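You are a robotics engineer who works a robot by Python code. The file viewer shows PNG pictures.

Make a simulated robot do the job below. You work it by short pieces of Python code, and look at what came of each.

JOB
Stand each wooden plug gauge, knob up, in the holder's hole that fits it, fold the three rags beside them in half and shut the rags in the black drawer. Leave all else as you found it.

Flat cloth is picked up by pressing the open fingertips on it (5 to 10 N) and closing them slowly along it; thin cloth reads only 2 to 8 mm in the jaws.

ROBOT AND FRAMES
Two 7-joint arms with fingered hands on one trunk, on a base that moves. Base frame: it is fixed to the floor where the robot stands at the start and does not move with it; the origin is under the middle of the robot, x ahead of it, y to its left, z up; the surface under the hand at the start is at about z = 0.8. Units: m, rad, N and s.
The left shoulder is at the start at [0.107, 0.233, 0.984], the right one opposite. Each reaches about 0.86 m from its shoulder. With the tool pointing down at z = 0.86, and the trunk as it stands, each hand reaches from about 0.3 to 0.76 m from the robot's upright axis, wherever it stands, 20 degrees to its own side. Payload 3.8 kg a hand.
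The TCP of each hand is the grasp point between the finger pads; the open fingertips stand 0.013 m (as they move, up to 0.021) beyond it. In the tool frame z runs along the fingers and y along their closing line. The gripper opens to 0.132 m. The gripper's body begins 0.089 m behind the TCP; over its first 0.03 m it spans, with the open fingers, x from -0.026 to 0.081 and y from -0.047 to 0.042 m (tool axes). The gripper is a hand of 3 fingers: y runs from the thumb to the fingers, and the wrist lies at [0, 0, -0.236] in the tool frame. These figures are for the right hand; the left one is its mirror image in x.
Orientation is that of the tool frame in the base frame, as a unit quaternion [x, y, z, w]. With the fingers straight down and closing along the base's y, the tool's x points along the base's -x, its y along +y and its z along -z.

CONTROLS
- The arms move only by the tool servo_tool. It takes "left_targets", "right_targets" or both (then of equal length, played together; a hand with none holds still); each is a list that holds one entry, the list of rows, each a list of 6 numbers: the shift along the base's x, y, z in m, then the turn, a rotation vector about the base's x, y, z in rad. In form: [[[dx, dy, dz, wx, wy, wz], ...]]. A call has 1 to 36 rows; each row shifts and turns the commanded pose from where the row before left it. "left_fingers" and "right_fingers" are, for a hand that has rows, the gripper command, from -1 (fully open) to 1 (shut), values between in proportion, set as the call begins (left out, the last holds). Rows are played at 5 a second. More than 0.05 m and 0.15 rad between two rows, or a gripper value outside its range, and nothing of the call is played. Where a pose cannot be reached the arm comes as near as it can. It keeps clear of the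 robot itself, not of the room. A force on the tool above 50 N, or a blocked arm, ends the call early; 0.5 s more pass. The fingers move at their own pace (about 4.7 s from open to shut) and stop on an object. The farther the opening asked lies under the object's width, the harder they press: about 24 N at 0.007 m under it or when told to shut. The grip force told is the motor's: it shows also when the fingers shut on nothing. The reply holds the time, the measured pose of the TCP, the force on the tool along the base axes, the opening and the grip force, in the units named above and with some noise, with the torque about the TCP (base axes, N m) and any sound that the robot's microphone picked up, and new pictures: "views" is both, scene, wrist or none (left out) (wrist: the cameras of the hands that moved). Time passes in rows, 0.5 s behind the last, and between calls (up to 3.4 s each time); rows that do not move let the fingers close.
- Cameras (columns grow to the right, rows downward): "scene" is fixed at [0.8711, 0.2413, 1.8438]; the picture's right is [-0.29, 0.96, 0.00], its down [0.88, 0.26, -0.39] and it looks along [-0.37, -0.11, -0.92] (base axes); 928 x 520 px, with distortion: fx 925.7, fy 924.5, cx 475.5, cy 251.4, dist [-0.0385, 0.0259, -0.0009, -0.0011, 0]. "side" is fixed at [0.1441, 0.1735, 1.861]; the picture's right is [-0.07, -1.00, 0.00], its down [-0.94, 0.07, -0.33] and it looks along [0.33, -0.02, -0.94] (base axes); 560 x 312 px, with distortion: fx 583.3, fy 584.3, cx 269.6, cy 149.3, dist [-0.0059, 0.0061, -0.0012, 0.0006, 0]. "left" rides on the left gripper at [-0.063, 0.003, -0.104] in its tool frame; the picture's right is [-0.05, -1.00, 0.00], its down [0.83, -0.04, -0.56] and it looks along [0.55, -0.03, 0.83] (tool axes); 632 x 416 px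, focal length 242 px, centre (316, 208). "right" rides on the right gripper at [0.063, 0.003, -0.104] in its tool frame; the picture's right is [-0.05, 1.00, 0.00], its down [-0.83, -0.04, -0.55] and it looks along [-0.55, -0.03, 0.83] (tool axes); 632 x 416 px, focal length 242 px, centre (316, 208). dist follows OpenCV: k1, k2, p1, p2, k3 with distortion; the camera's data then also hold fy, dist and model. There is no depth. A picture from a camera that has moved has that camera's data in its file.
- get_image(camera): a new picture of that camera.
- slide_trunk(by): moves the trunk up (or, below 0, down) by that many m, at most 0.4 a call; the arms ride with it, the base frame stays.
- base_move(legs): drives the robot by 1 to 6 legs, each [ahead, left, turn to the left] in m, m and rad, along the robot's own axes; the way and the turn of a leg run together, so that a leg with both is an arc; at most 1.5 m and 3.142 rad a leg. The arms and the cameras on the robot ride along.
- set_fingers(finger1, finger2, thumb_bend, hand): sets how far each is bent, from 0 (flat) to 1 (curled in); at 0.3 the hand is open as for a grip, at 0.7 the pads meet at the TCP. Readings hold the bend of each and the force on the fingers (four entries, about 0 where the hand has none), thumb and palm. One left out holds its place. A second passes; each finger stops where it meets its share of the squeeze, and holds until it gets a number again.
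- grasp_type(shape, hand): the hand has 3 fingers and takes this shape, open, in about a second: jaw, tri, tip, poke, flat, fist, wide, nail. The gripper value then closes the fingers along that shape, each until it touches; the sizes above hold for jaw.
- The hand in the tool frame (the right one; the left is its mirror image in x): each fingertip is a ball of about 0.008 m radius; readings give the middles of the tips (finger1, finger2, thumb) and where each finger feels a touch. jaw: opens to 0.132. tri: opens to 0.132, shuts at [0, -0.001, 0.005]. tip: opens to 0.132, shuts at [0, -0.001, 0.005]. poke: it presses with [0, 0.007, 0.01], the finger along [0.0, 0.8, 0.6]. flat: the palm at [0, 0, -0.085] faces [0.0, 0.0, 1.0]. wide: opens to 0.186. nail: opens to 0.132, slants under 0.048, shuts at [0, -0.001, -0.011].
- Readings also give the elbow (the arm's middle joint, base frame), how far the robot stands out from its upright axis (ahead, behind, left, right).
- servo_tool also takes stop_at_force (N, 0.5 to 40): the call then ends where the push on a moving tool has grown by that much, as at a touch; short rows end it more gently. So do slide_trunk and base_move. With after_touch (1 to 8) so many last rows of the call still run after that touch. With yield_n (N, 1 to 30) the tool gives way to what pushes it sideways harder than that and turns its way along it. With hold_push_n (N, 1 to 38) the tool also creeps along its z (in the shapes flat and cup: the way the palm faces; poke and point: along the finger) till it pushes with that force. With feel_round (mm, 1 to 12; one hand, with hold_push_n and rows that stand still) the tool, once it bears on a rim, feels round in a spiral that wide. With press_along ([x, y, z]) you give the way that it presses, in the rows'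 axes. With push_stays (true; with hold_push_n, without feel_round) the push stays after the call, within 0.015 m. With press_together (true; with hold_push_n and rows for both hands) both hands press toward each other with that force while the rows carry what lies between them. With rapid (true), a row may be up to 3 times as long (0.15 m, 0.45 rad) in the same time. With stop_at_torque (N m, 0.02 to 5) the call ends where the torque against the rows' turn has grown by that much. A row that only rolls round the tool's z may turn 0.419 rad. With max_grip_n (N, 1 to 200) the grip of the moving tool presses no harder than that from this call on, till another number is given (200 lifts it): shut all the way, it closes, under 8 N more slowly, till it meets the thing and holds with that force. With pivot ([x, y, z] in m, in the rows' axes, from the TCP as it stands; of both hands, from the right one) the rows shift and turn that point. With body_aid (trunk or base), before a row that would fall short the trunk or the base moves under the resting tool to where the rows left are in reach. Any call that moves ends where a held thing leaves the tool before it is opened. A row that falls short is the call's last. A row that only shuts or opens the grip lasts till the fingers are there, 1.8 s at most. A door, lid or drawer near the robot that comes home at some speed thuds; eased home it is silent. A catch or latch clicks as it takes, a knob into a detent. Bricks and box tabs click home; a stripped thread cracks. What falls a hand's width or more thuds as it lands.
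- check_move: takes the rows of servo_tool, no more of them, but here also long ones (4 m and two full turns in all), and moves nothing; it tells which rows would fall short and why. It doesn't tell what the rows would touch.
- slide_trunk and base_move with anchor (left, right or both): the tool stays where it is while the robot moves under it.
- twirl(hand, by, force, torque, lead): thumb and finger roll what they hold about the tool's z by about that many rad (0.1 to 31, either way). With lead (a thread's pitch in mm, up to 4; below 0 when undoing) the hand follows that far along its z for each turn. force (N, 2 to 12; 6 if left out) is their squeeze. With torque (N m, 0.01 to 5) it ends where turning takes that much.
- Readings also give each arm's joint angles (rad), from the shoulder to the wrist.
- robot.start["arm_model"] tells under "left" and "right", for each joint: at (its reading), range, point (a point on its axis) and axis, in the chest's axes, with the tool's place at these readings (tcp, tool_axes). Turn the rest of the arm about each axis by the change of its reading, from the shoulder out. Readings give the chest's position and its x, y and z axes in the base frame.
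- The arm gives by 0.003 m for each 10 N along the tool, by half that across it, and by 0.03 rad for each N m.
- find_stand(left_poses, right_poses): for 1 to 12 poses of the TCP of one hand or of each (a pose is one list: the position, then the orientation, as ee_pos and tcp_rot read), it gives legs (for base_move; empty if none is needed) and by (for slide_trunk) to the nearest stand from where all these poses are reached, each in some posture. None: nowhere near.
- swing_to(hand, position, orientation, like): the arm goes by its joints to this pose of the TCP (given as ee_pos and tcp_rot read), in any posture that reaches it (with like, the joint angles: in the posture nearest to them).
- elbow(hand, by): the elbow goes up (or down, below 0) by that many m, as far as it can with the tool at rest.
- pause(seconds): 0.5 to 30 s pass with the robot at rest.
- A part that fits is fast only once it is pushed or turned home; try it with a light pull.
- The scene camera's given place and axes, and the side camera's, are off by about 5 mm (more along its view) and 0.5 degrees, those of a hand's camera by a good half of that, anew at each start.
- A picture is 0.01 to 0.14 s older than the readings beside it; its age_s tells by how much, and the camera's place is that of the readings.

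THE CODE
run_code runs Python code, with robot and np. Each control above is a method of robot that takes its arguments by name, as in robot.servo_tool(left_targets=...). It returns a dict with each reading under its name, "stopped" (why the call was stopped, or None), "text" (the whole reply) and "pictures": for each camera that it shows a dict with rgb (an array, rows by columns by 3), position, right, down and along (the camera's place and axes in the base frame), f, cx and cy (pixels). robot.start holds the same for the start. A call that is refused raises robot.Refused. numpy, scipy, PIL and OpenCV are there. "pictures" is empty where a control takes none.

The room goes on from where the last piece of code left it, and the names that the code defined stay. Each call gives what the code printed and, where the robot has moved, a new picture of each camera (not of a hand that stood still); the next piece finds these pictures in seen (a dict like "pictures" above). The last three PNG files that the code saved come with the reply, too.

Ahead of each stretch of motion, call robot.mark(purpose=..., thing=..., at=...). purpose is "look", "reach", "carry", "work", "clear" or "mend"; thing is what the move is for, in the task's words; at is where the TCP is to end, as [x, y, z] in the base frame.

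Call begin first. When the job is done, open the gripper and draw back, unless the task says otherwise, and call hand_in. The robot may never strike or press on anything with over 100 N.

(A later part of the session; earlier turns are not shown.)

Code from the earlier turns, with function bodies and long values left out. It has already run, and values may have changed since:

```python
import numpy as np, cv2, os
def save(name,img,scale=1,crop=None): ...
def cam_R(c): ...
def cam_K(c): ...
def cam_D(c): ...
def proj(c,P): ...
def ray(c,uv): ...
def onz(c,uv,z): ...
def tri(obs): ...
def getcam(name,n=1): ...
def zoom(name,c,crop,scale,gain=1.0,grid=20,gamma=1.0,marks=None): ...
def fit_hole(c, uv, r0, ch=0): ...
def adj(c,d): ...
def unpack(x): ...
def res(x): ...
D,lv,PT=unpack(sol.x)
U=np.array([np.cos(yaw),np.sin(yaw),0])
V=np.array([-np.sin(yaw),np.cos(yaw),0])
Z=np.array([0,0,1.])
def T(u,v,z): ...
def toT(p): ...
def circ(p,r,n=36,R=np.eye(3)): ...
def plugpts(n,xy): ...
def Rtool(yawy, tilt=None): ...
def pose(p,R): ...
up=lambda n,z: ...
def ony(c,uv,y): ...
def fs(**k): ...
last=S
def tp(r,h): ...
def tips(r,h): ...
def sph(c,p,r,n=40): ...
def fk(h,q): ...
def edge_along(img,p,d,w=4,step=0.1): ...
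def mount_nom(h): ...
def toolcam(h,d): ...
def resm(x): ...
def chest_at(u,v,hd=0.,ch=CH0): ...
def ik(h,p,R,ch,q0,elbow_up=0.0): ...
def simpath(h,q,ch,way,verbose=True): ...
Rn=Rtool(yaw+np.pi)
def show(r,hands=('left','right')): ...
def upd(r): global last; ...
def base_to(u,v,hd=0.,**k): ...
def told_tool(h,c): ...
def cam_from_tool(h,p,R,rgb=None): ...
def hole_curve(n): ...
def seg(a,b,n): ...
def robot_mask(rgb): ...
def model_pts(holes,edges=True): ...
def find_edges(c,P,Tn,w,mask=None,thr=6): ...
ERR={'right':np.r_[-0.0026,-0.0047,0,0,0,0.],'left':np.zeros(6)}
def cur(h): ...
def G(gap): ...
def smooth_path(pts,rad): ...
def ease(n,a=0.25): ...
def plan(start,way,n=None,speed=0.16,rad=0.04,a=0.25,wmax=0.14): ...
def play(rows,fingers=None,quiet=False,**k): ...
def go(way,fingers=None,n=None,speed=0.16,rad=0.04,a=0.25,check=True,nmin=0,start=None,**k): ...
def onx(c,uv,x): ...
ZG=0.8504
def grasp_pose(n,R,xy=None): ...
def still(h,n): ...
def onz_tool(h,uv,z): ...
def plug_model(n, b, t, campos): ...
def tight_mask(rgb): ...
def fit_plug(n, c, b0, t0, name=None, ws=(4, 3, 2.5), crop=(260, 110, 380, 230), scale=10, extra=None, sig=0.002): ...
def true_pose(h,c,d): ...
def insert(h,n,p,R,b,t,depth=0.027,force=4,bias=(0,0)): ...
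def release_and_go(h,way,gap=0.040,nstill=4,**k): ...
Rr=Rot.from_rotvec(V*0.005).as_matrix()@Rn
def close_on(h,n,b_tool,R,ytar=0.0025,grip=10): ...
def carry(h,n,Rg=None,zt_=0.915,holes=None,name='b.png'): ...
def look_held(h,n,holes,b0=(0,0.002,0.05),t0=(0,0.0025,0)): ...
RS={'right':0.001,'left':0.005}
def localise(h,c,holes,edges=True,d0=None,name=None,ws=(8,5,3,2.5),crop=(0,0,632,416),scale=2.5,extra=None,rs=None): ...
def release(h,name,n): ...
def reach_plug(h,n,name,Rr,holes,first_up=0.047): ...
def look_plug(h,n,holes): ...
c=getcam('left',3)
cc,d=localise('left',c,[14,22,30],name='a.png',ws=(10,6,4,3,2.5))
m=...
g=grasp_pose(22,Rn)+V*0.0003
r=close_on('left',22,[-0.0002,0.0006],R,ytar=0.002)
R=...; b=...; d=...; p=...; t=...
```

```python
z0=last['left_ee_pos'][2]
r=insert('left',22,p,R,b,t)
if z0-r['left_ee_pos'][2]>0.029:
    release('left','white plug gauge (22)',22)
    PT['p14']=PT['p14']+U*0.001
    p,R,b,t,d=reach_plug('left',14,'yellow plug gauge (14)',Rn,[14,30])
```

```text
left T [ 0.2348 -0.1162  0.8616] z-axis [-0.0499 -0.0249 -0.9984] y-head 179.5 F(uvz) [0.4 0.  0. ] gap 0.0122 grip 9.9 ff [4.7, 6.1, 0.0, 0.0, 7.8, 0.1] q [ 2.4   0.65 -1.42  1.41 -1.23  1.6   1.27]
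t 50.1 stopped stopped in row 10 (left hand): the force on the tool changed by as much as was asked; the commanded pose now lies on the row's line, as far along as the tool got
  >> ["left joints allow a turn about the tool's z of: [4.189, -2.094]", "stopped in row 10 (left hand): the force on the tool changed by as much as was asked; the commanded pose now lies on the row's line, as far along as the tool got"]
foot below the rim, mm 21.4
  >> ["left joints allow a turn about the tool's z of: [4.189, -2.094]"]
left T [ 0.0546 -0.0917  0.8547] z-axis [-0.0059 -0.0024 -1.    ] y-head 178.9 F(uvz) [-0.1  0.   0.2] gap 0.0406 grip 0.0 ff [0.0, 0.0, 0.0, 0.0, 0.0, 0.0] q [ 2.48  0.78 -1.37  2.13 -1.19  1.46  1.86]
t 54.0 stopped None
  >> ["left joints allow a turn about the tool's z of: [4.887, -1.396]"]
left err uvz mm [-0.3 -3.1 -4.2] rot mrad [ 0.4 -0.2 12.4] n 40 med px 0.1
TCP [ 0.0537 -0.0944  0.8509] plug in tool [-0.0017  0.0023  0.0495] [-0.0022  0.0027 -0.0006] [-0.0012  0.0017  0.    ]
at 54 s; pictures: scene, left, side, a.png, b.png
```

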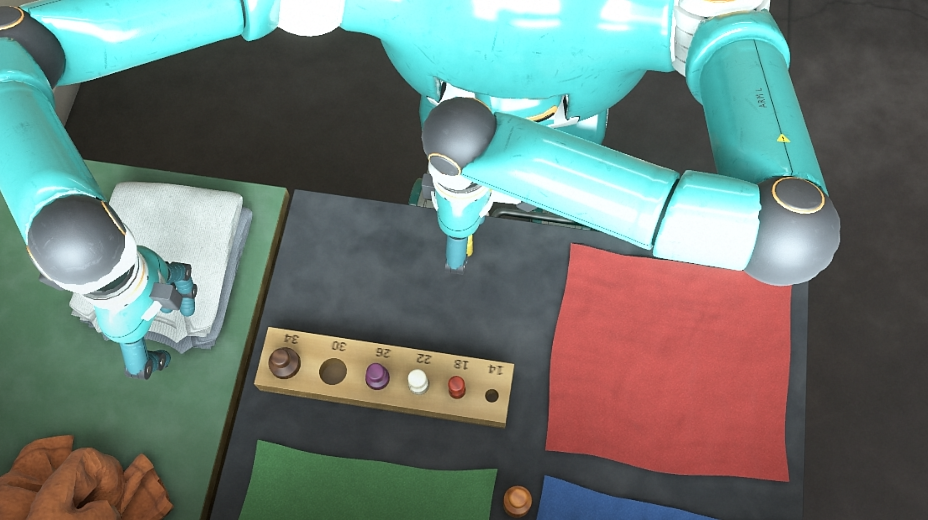

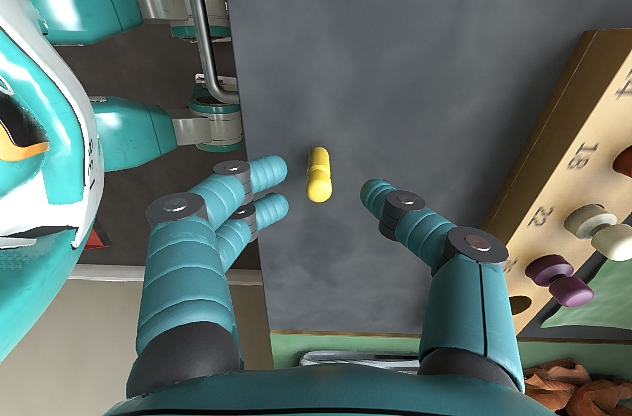

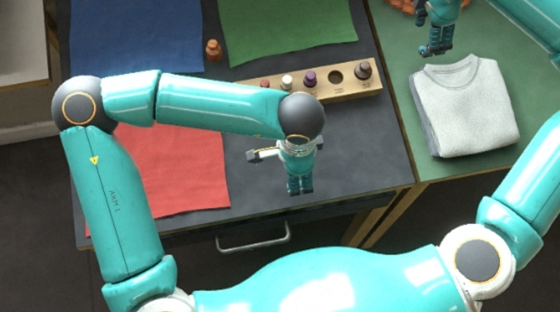

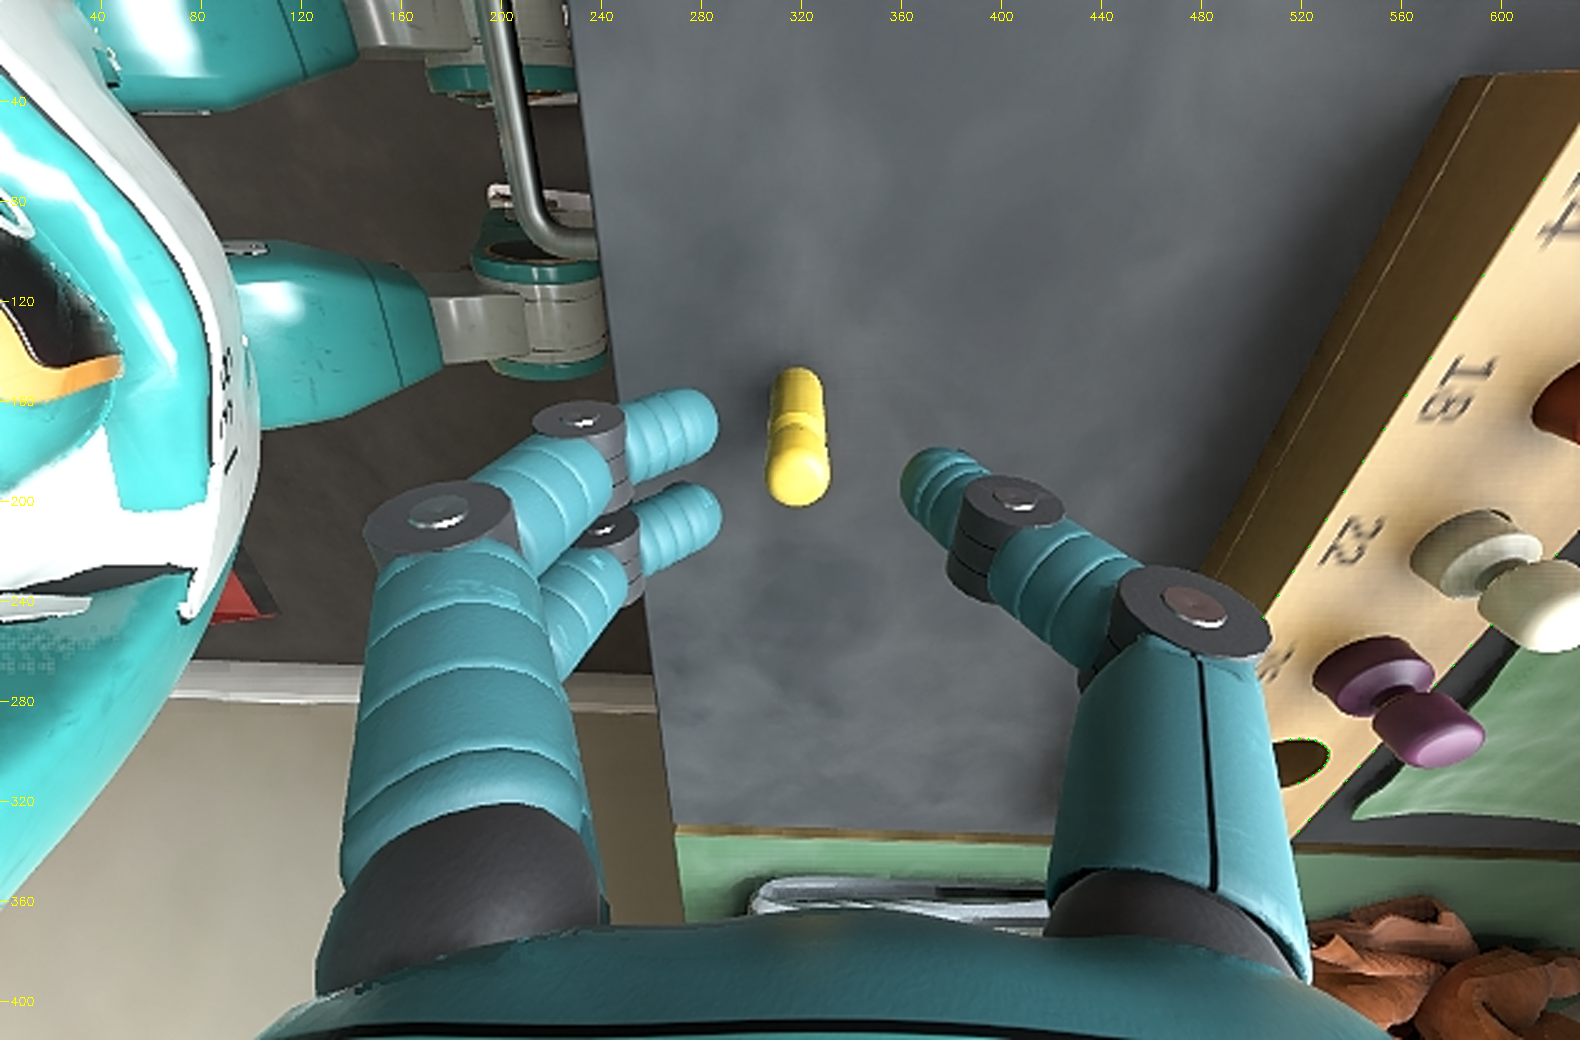

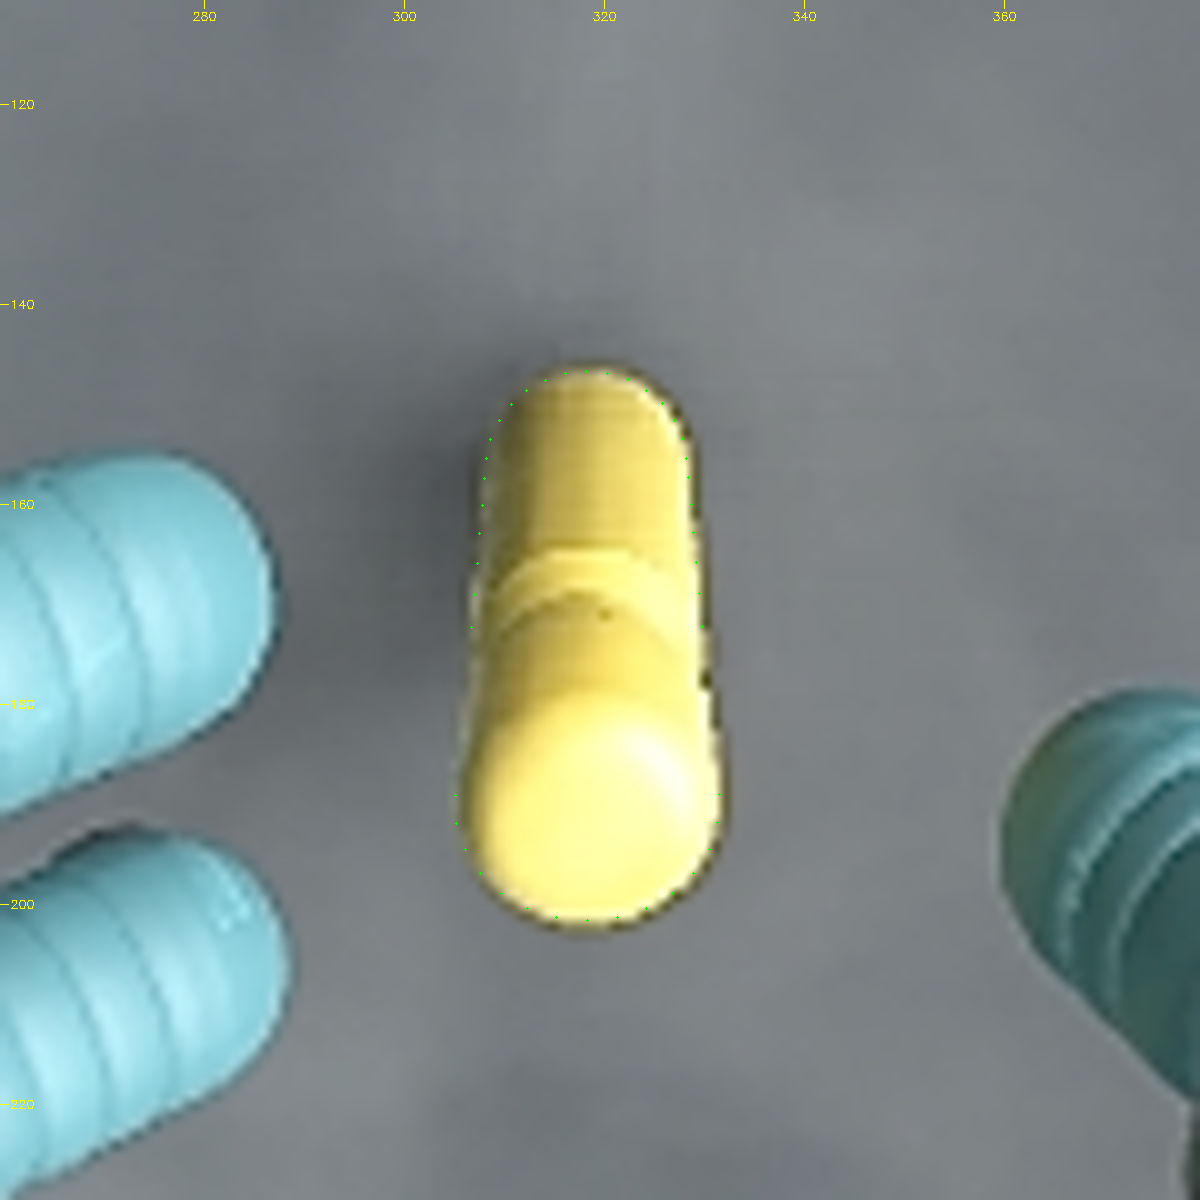

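```python
r=close_on('left',14,[-0.0023,0.0026],R,ytar=0.0035,grip=8.5)
print(r['left_fingertips'])
c=getcam('left',1); zoom('c.png',c,(260,110,380,230),6,gamma=0.8)
if r['left_finger_force']>5 and r['left_finger_gap']>0.003:
    robot.mark(purpose='carry',thing='yellow plug gauge (14)',at=up('H14',0.857).tolist())
    carry('left',14,zt_=0.912)
    p,R,b,t,d=look_held('left',14,[30],b0=(0,0.003,0.0495),t0=(0,0.0035,-0.0006))
```

```text
left T [ 0.0554 -0.0895  0.8549] z-axis [-0.0061 -0.0052 -1.    ] y-head 178.9 F(uvz) [-0.  -0.3  0.7] gap 0.0029 grip 6.3 ff [1.4, 0.9, 0.0, 0.0, 1.7, 0.0] q [ 2.48  0.79 -1.37  2.13 -1.19  1.46  1.86]
t 55.8 stopped None
  >> ["left joints allow a turn about the tool's z of: [4.887, -1.396]"]
[[-0.0118, 0.0119, 0.0047], [0.0124, 0.0071, 0.0061], [-0.0002, -0.0119, 0.0031]]
at 56 s; pictures: scene, left, side, c.png
```

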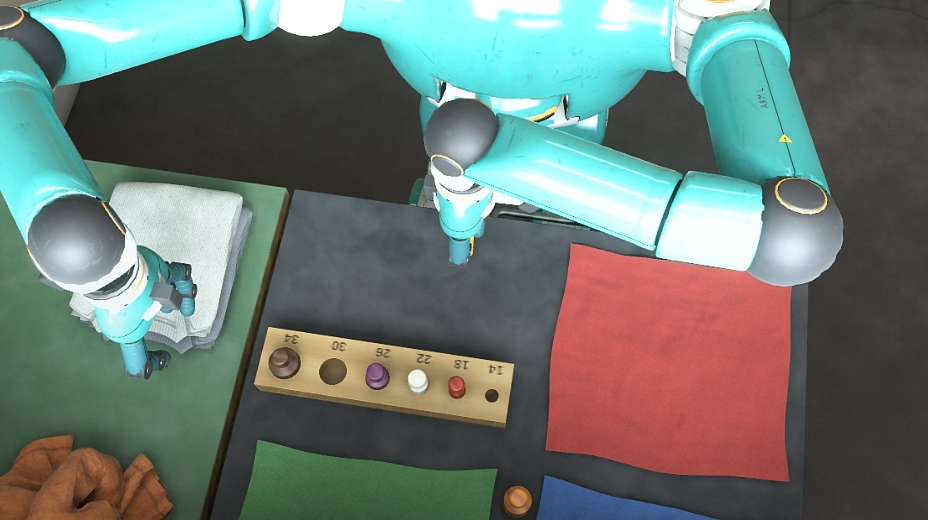

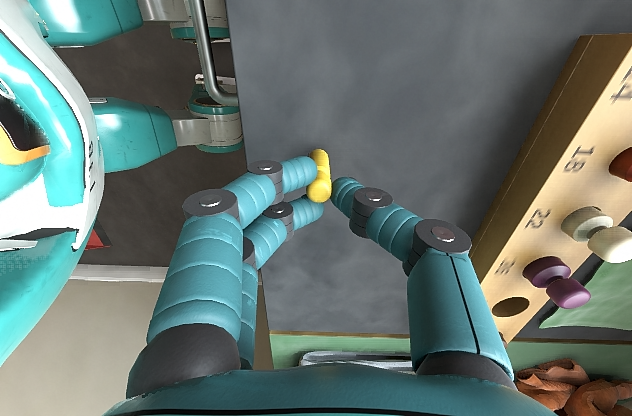

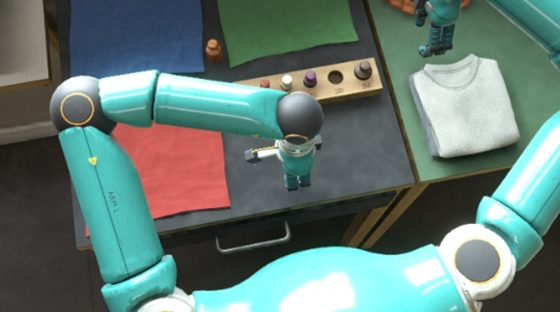

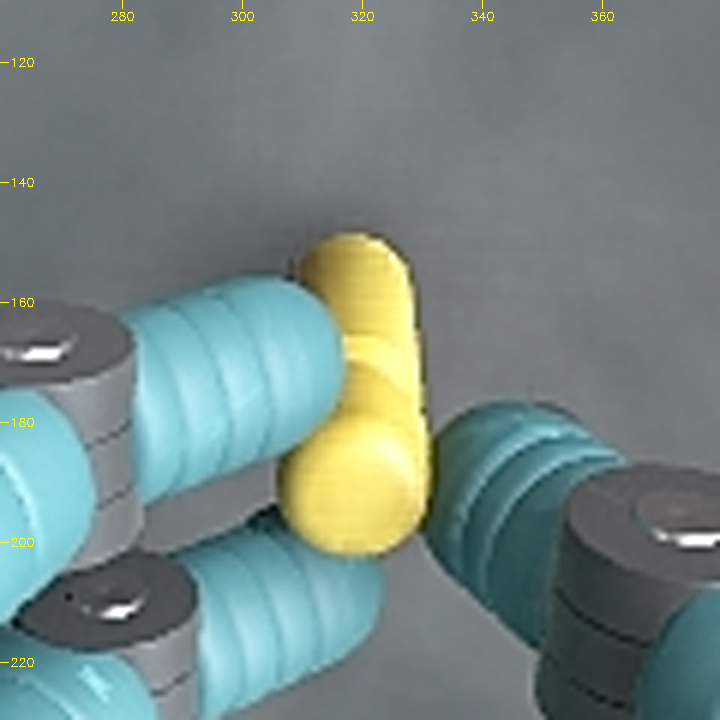

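```python
r=upd(robot.pause(seconds=0.5)); show(r,['left']); print(r['left_fingertips'])
if min(r['left_finger forces'][0],r['left_finger forces'][1],r['left_finger forces'][4])>1.5:
    robot.mark(purpose='carry',thing='yellow plug gauge (14)',at=up('H14',0.857).tolist())
    carry('left',14,zt_=0.912)
    p,R,b,t,d=look_held('left',14,[30],b0=(0,0.003,0.0495),t0=(-0.001,0.003,-0.0006))
```

```text
left T [ 0.0563 -0.0894  0.8547] z-axis [-0.0061 -0.0052 -1.    ] y-head 178.9 F(uvz) [ 0.5 -0.2  0.3] gap 0.0045 grip 8.4 ff [5.4, 2.2, 0.0, 0.0, 5.6, 0.1] q [ 2.48  0.79 -1.37  2.13 -1.19  1.46  1.85]
t 56.3 stopped None
[[-0.0118, 0.0119, 0.0047], [0.0118, 0.0036, 0.0045], [0.0001, -0.0092, 0.0028]]
left T [ 0.2334 -0.0341  0.8926] z-axis [-0.0056  0.0004 -1.    ] y-head 179.1 F(uvz) [ 0.5 -0.1 -0.3] gap 0.0032 grip 6.1 ff [6.4, 2.6, 0.0, 0.0, 4.1, 0.1] q [ 2.4   0.89 -1.37  1.6  -1.24  1.66  1.24]
t 58.7 stopped None
  >> ["left joints allow a turn about the tool's z of: [4.189, -2.094]"]
left err uvz mm [ 1.2 -0.9 -6.1] rot mrad [ 0.4 -0.3 13.8] n 88 med px 0.11
in tool [0.0007 0.002  0.0495] [-0.0021  0.0045 -0.0006] bottom-hole mm [1.0938 0.5094 8.4114] top-hole [-1.1839  3.3337 58.5228]
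at 59 s; pictures: scene, left, side, a.png, b.png
```

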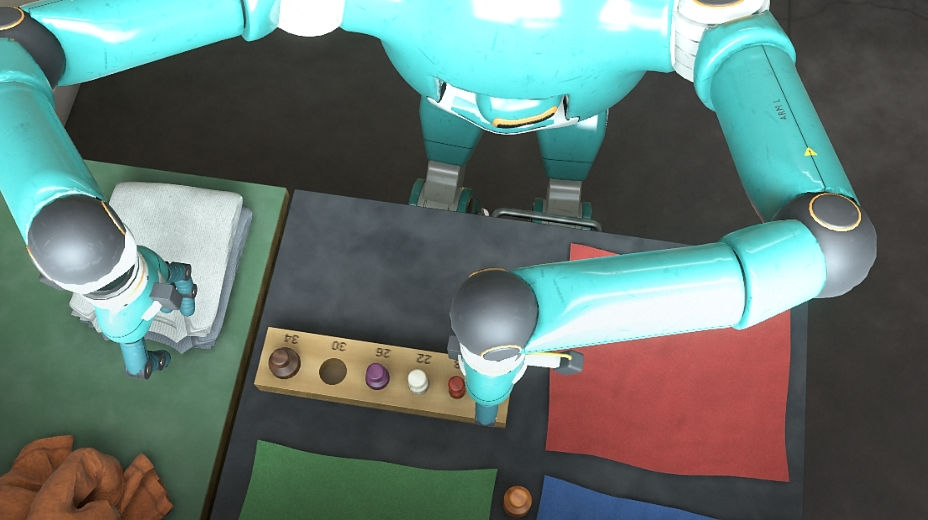

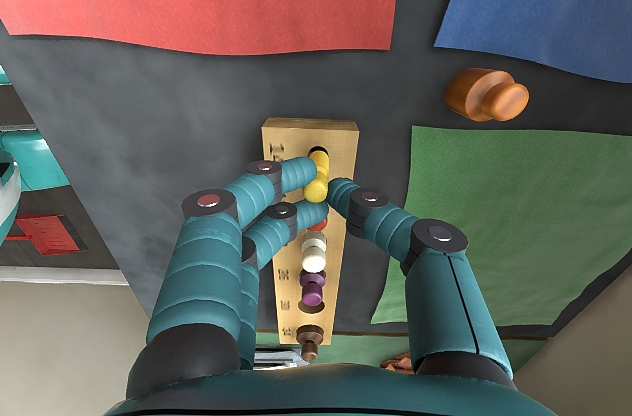

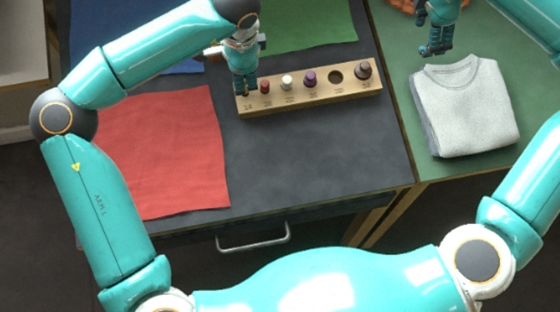

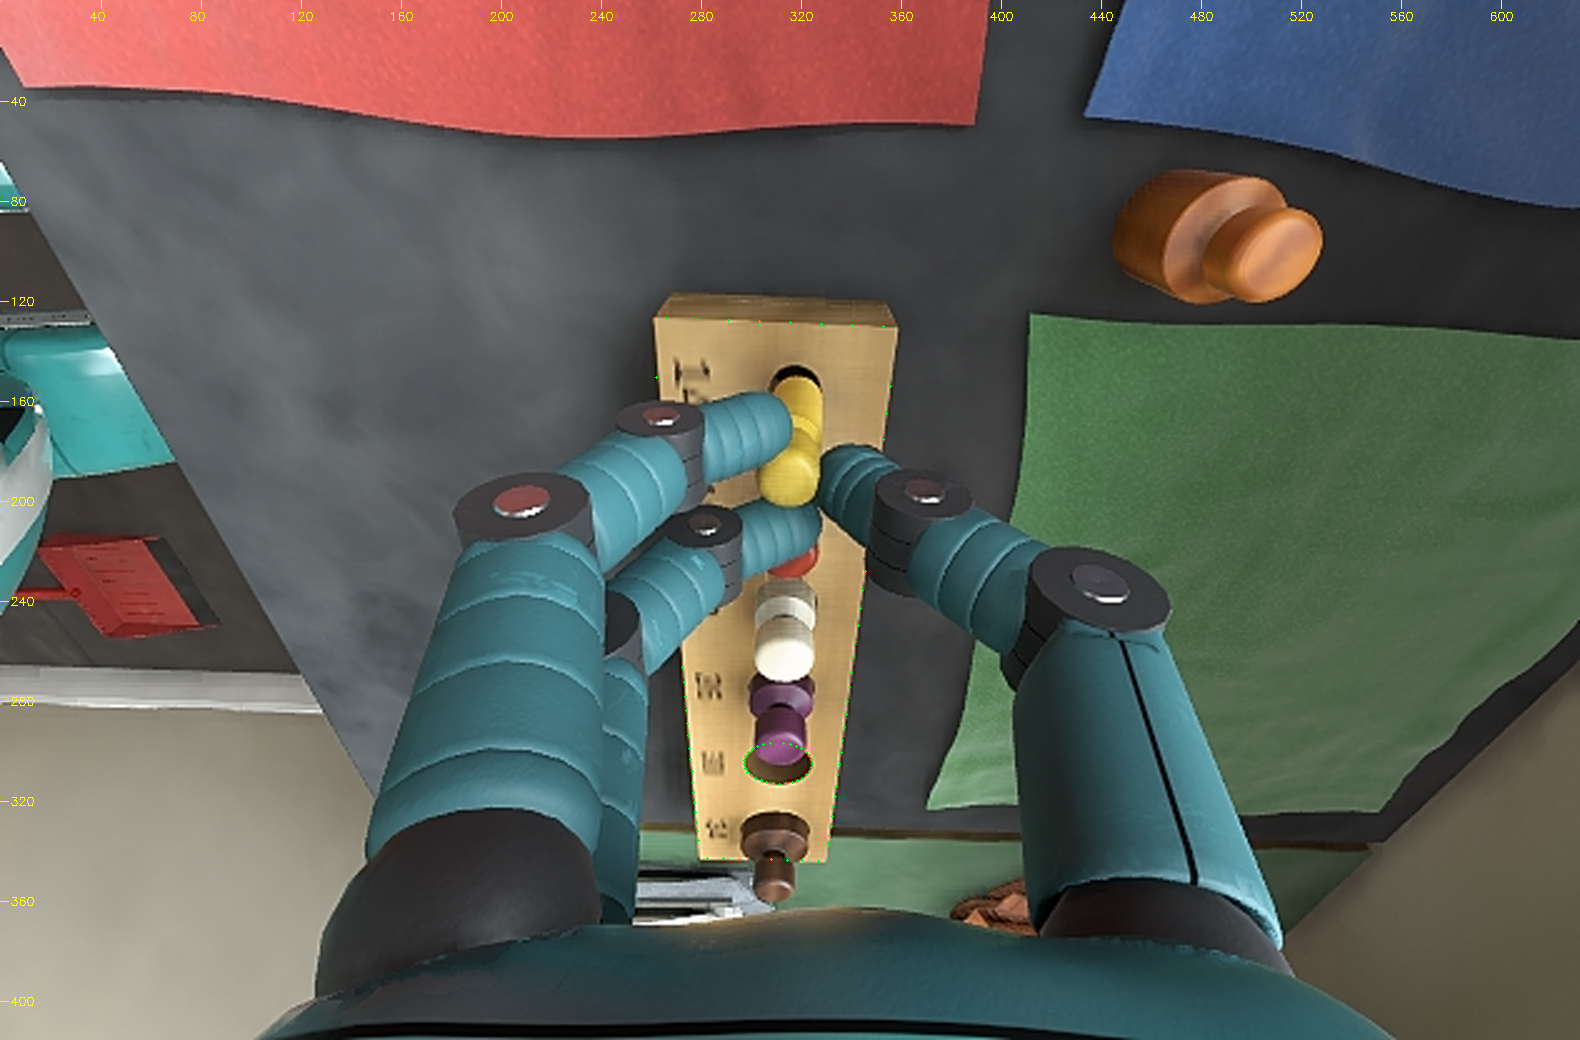

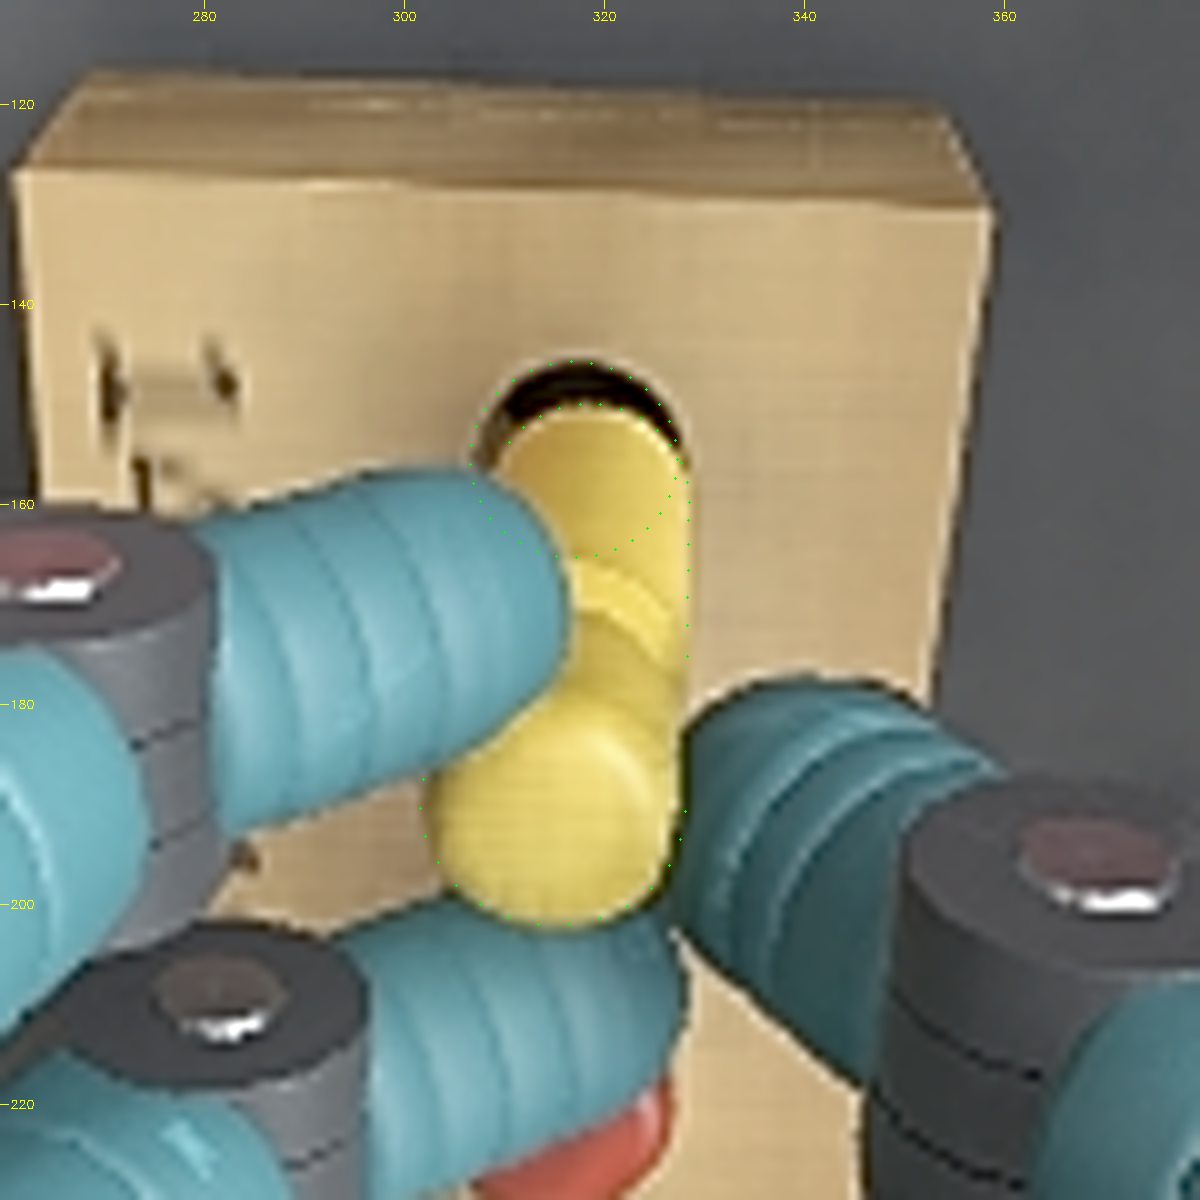

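```python
z0=last['left_ee_pos'][2]
r=insert('left',14,p,R,b,t,force=3)
c=getcam('left',1); zoom('c.png',c,(260,110,380,230),5,gamma=0.8)
if z0-r['left_ee_pos'][2]>0.028:
    release('left','yellow plug gauge (14)',14)
    ERR['left']=d.copy()
    PT['p30']=PT['p30']+U*0.001
    p,R,b,t,d=reach_plug('left',30,'orange plug gauge (30)',Rn,[30],first_up=0.04)
```

```text
left T [ 0.2345 -0.0375  0.8626] z-axis [-0.0455  0.0558 -0.9974] y-head 179.1 F(uvz) [0.3 0.1 0.1] gap 0.0042 grip 7.2 ff [6.9, 4.3, 0.0, 0.1, 4.3, 0.0] q [ 2.37  0.83 -1.41  1.56 -1.26  1.68  1.24]
t 61.4 stopped stopped in row 10 (left hand): the force on the tool changed by as much as was asked; the commanded pose now lies on the row's line, as far along as the tool got
  >> ["left joints allow a turn about the tool's z of: [4.189, -2.094]", "stopped in row 10 (left hand): the force on the tool changed by as much as was asked; the commanded pose now lies on the row's line, as far along as the tool got"]
foot below the rim, mm 21.6
  >> ["left joints allow a turn about the tool's z of: [4.189, -2.094]"]
left T [0.3413 0.0094 0.8566] z-axis [-0.0052  0.006  -1.    ] y-head 179.3 F(uvz) [ 0.3 -0.1  0.3] gap 0.04 grip 0.2 ff [0.0, 0.1, 0.0, 0.0, 0.0, 0.1] q [ 2.31  0.8  -1.41  1.17 -1.36  1.67  0.87]
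t 64.3 stopped None
  >> ["left joints allow a turn about the tool's z of: [3.84, -2.094]"]
left err uvz mm [ 0.7  0.5 -6.5] rot mrad [ 0.7 -0.3 14. ] n 15 med px 0.18
TCP [0.3411 0.0101 0.8503] plug in tool [0.0021 0.0018 0.0489] [ 0.0011  0.0017 -0.0012] [0.0002 0.0002 0.    ]
at 64 s; pictures: scene, left, side, c.png, a.png, b.png
```

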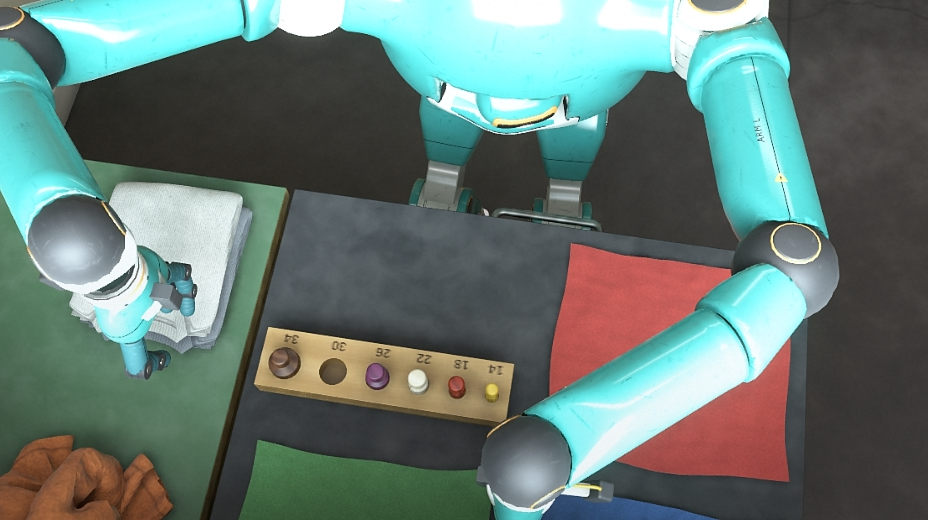

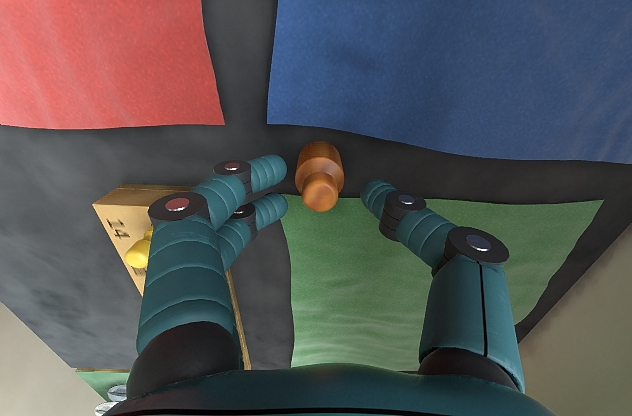

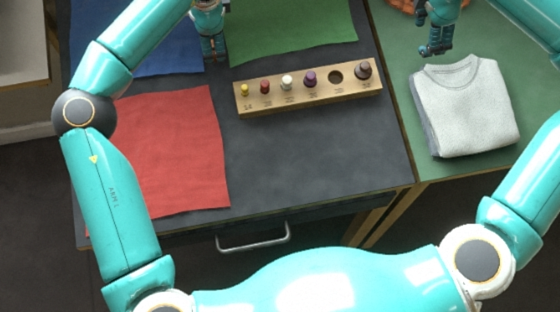

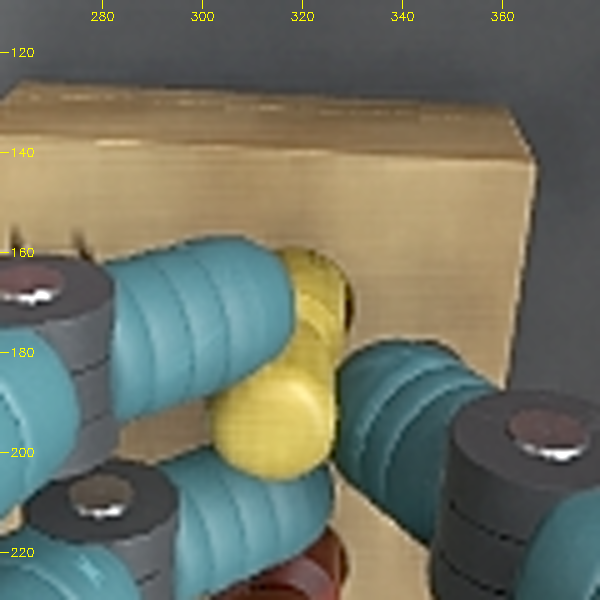

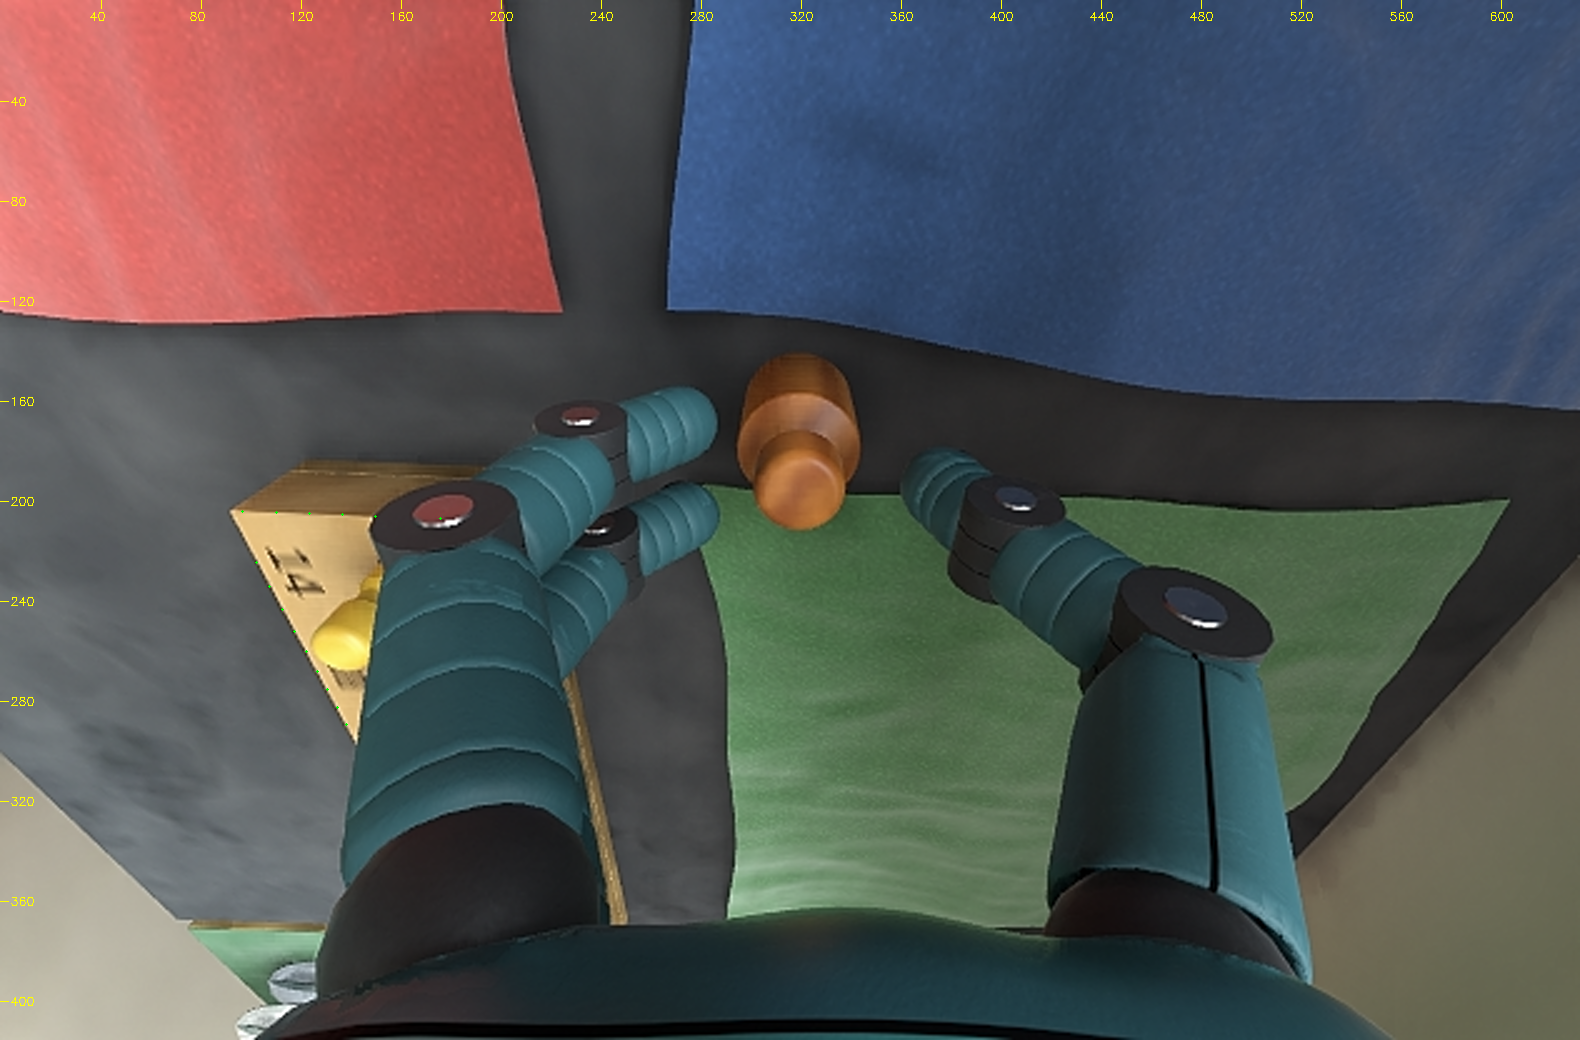

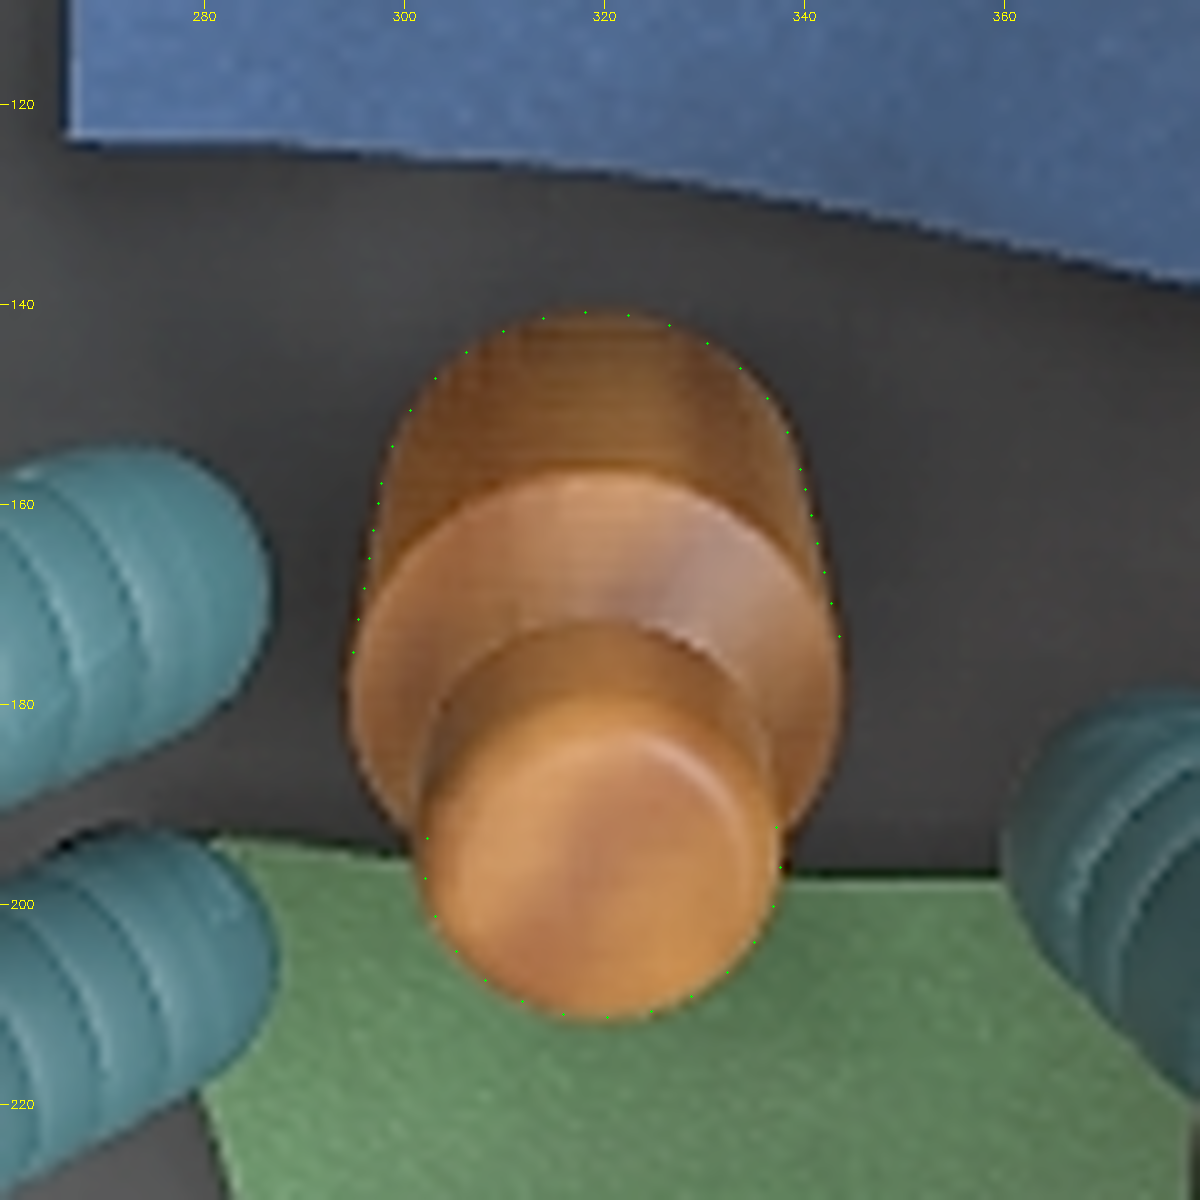

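```python
r=close_on('left',30,[0.0008,0.0017],R,ytar=0.003)
print(r['left_fingertips'])
if r['left_finger_force']>6 and r['left_finger_gap']>0.005:
    p,R=cur('left'); hp=up('H30',0.8885)-R@np.array([0.0,0.003,0])
    way={'left':[(np.r_[p[:2],0.922],None),(np.r_[hp[:2],0.922],None),(hp,R)]}
    rows=plan((p,R),way['left'],rad=0.04); tx=robot.check_move(left_targets=[rows.tolist()])['text']; print(tx)
    if tx.startswith('every row'):
        robot.mark(purpose='carry',thing='orange plug gauge (30)',at=up('H30',0.857).tolist())
        r=play({'left':rows})
        p,R,b,t,d=look_held('left',30,[],b0=(0.001,0.002,0.049),t0=(0.001,0.003,-0.001))
```

```text
left T [0.3425 0.0084 0.8565] z-axis [-0.0052  0.006  -1.    ] y-head 179.3 F(uvz) [ 0.4 -0.2 -0.2] gap 0.0102 grip 10.2 ff [6.0, 4.8, 0.0, 0.1, 9.9, 0.0] q [ 2.31  0.8  -1.41  1.16 -1.36  1.67  0.87]
t 66.1 stopped None
  >> ["left joints allow a turn about the tool's z of: [3.84, -2.094]"]
[[-0.0119, 0.0133, 0.0054], [0.0125, 0.0145, 0.0046], [-0.0005, -0.0132, 0.0044]]
every row is in reach
left fingertips at the last pose, as now bent (base frame): [[0.639, 0.019, 0.889], [0.641, -0.005, 0.889], [0.667, 0.01, 0.89]]
left T [ 0.2335 -0.2164  0.8945] z-axis [-0.0056  0.0004 -1.    ] y-head 179.2 F(uvz) [ 0.2  0.3 -0.1] gap 0.0102 grip 10.6 ff [6.2, 4.5, 0.0, 0.0, 9.7, 0.0] q [ 2.5   0.32 -1.38  1.   -1.27  1.69  1.24]
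t 69.1 stopped None
  >> ["left joints allow a turn about the tool's z of: [4.189, -1.745]"]
left err uvz mm [ 0.8 -0.4 -5.4] rot mrad [ 0.5 -0.3 14.2] n 29 med px 0.13
in tool [0.0015 0.0014 0.049 ] [ 0.0014  0.0022 -0.001 ] bottom-hole mm [ 0.9203 -1.5412 11.4051] top-hole [ 0.3493 -1.5136 61.4089]
at 69 s; pictures: scene, left, side, a.png, b.png
```

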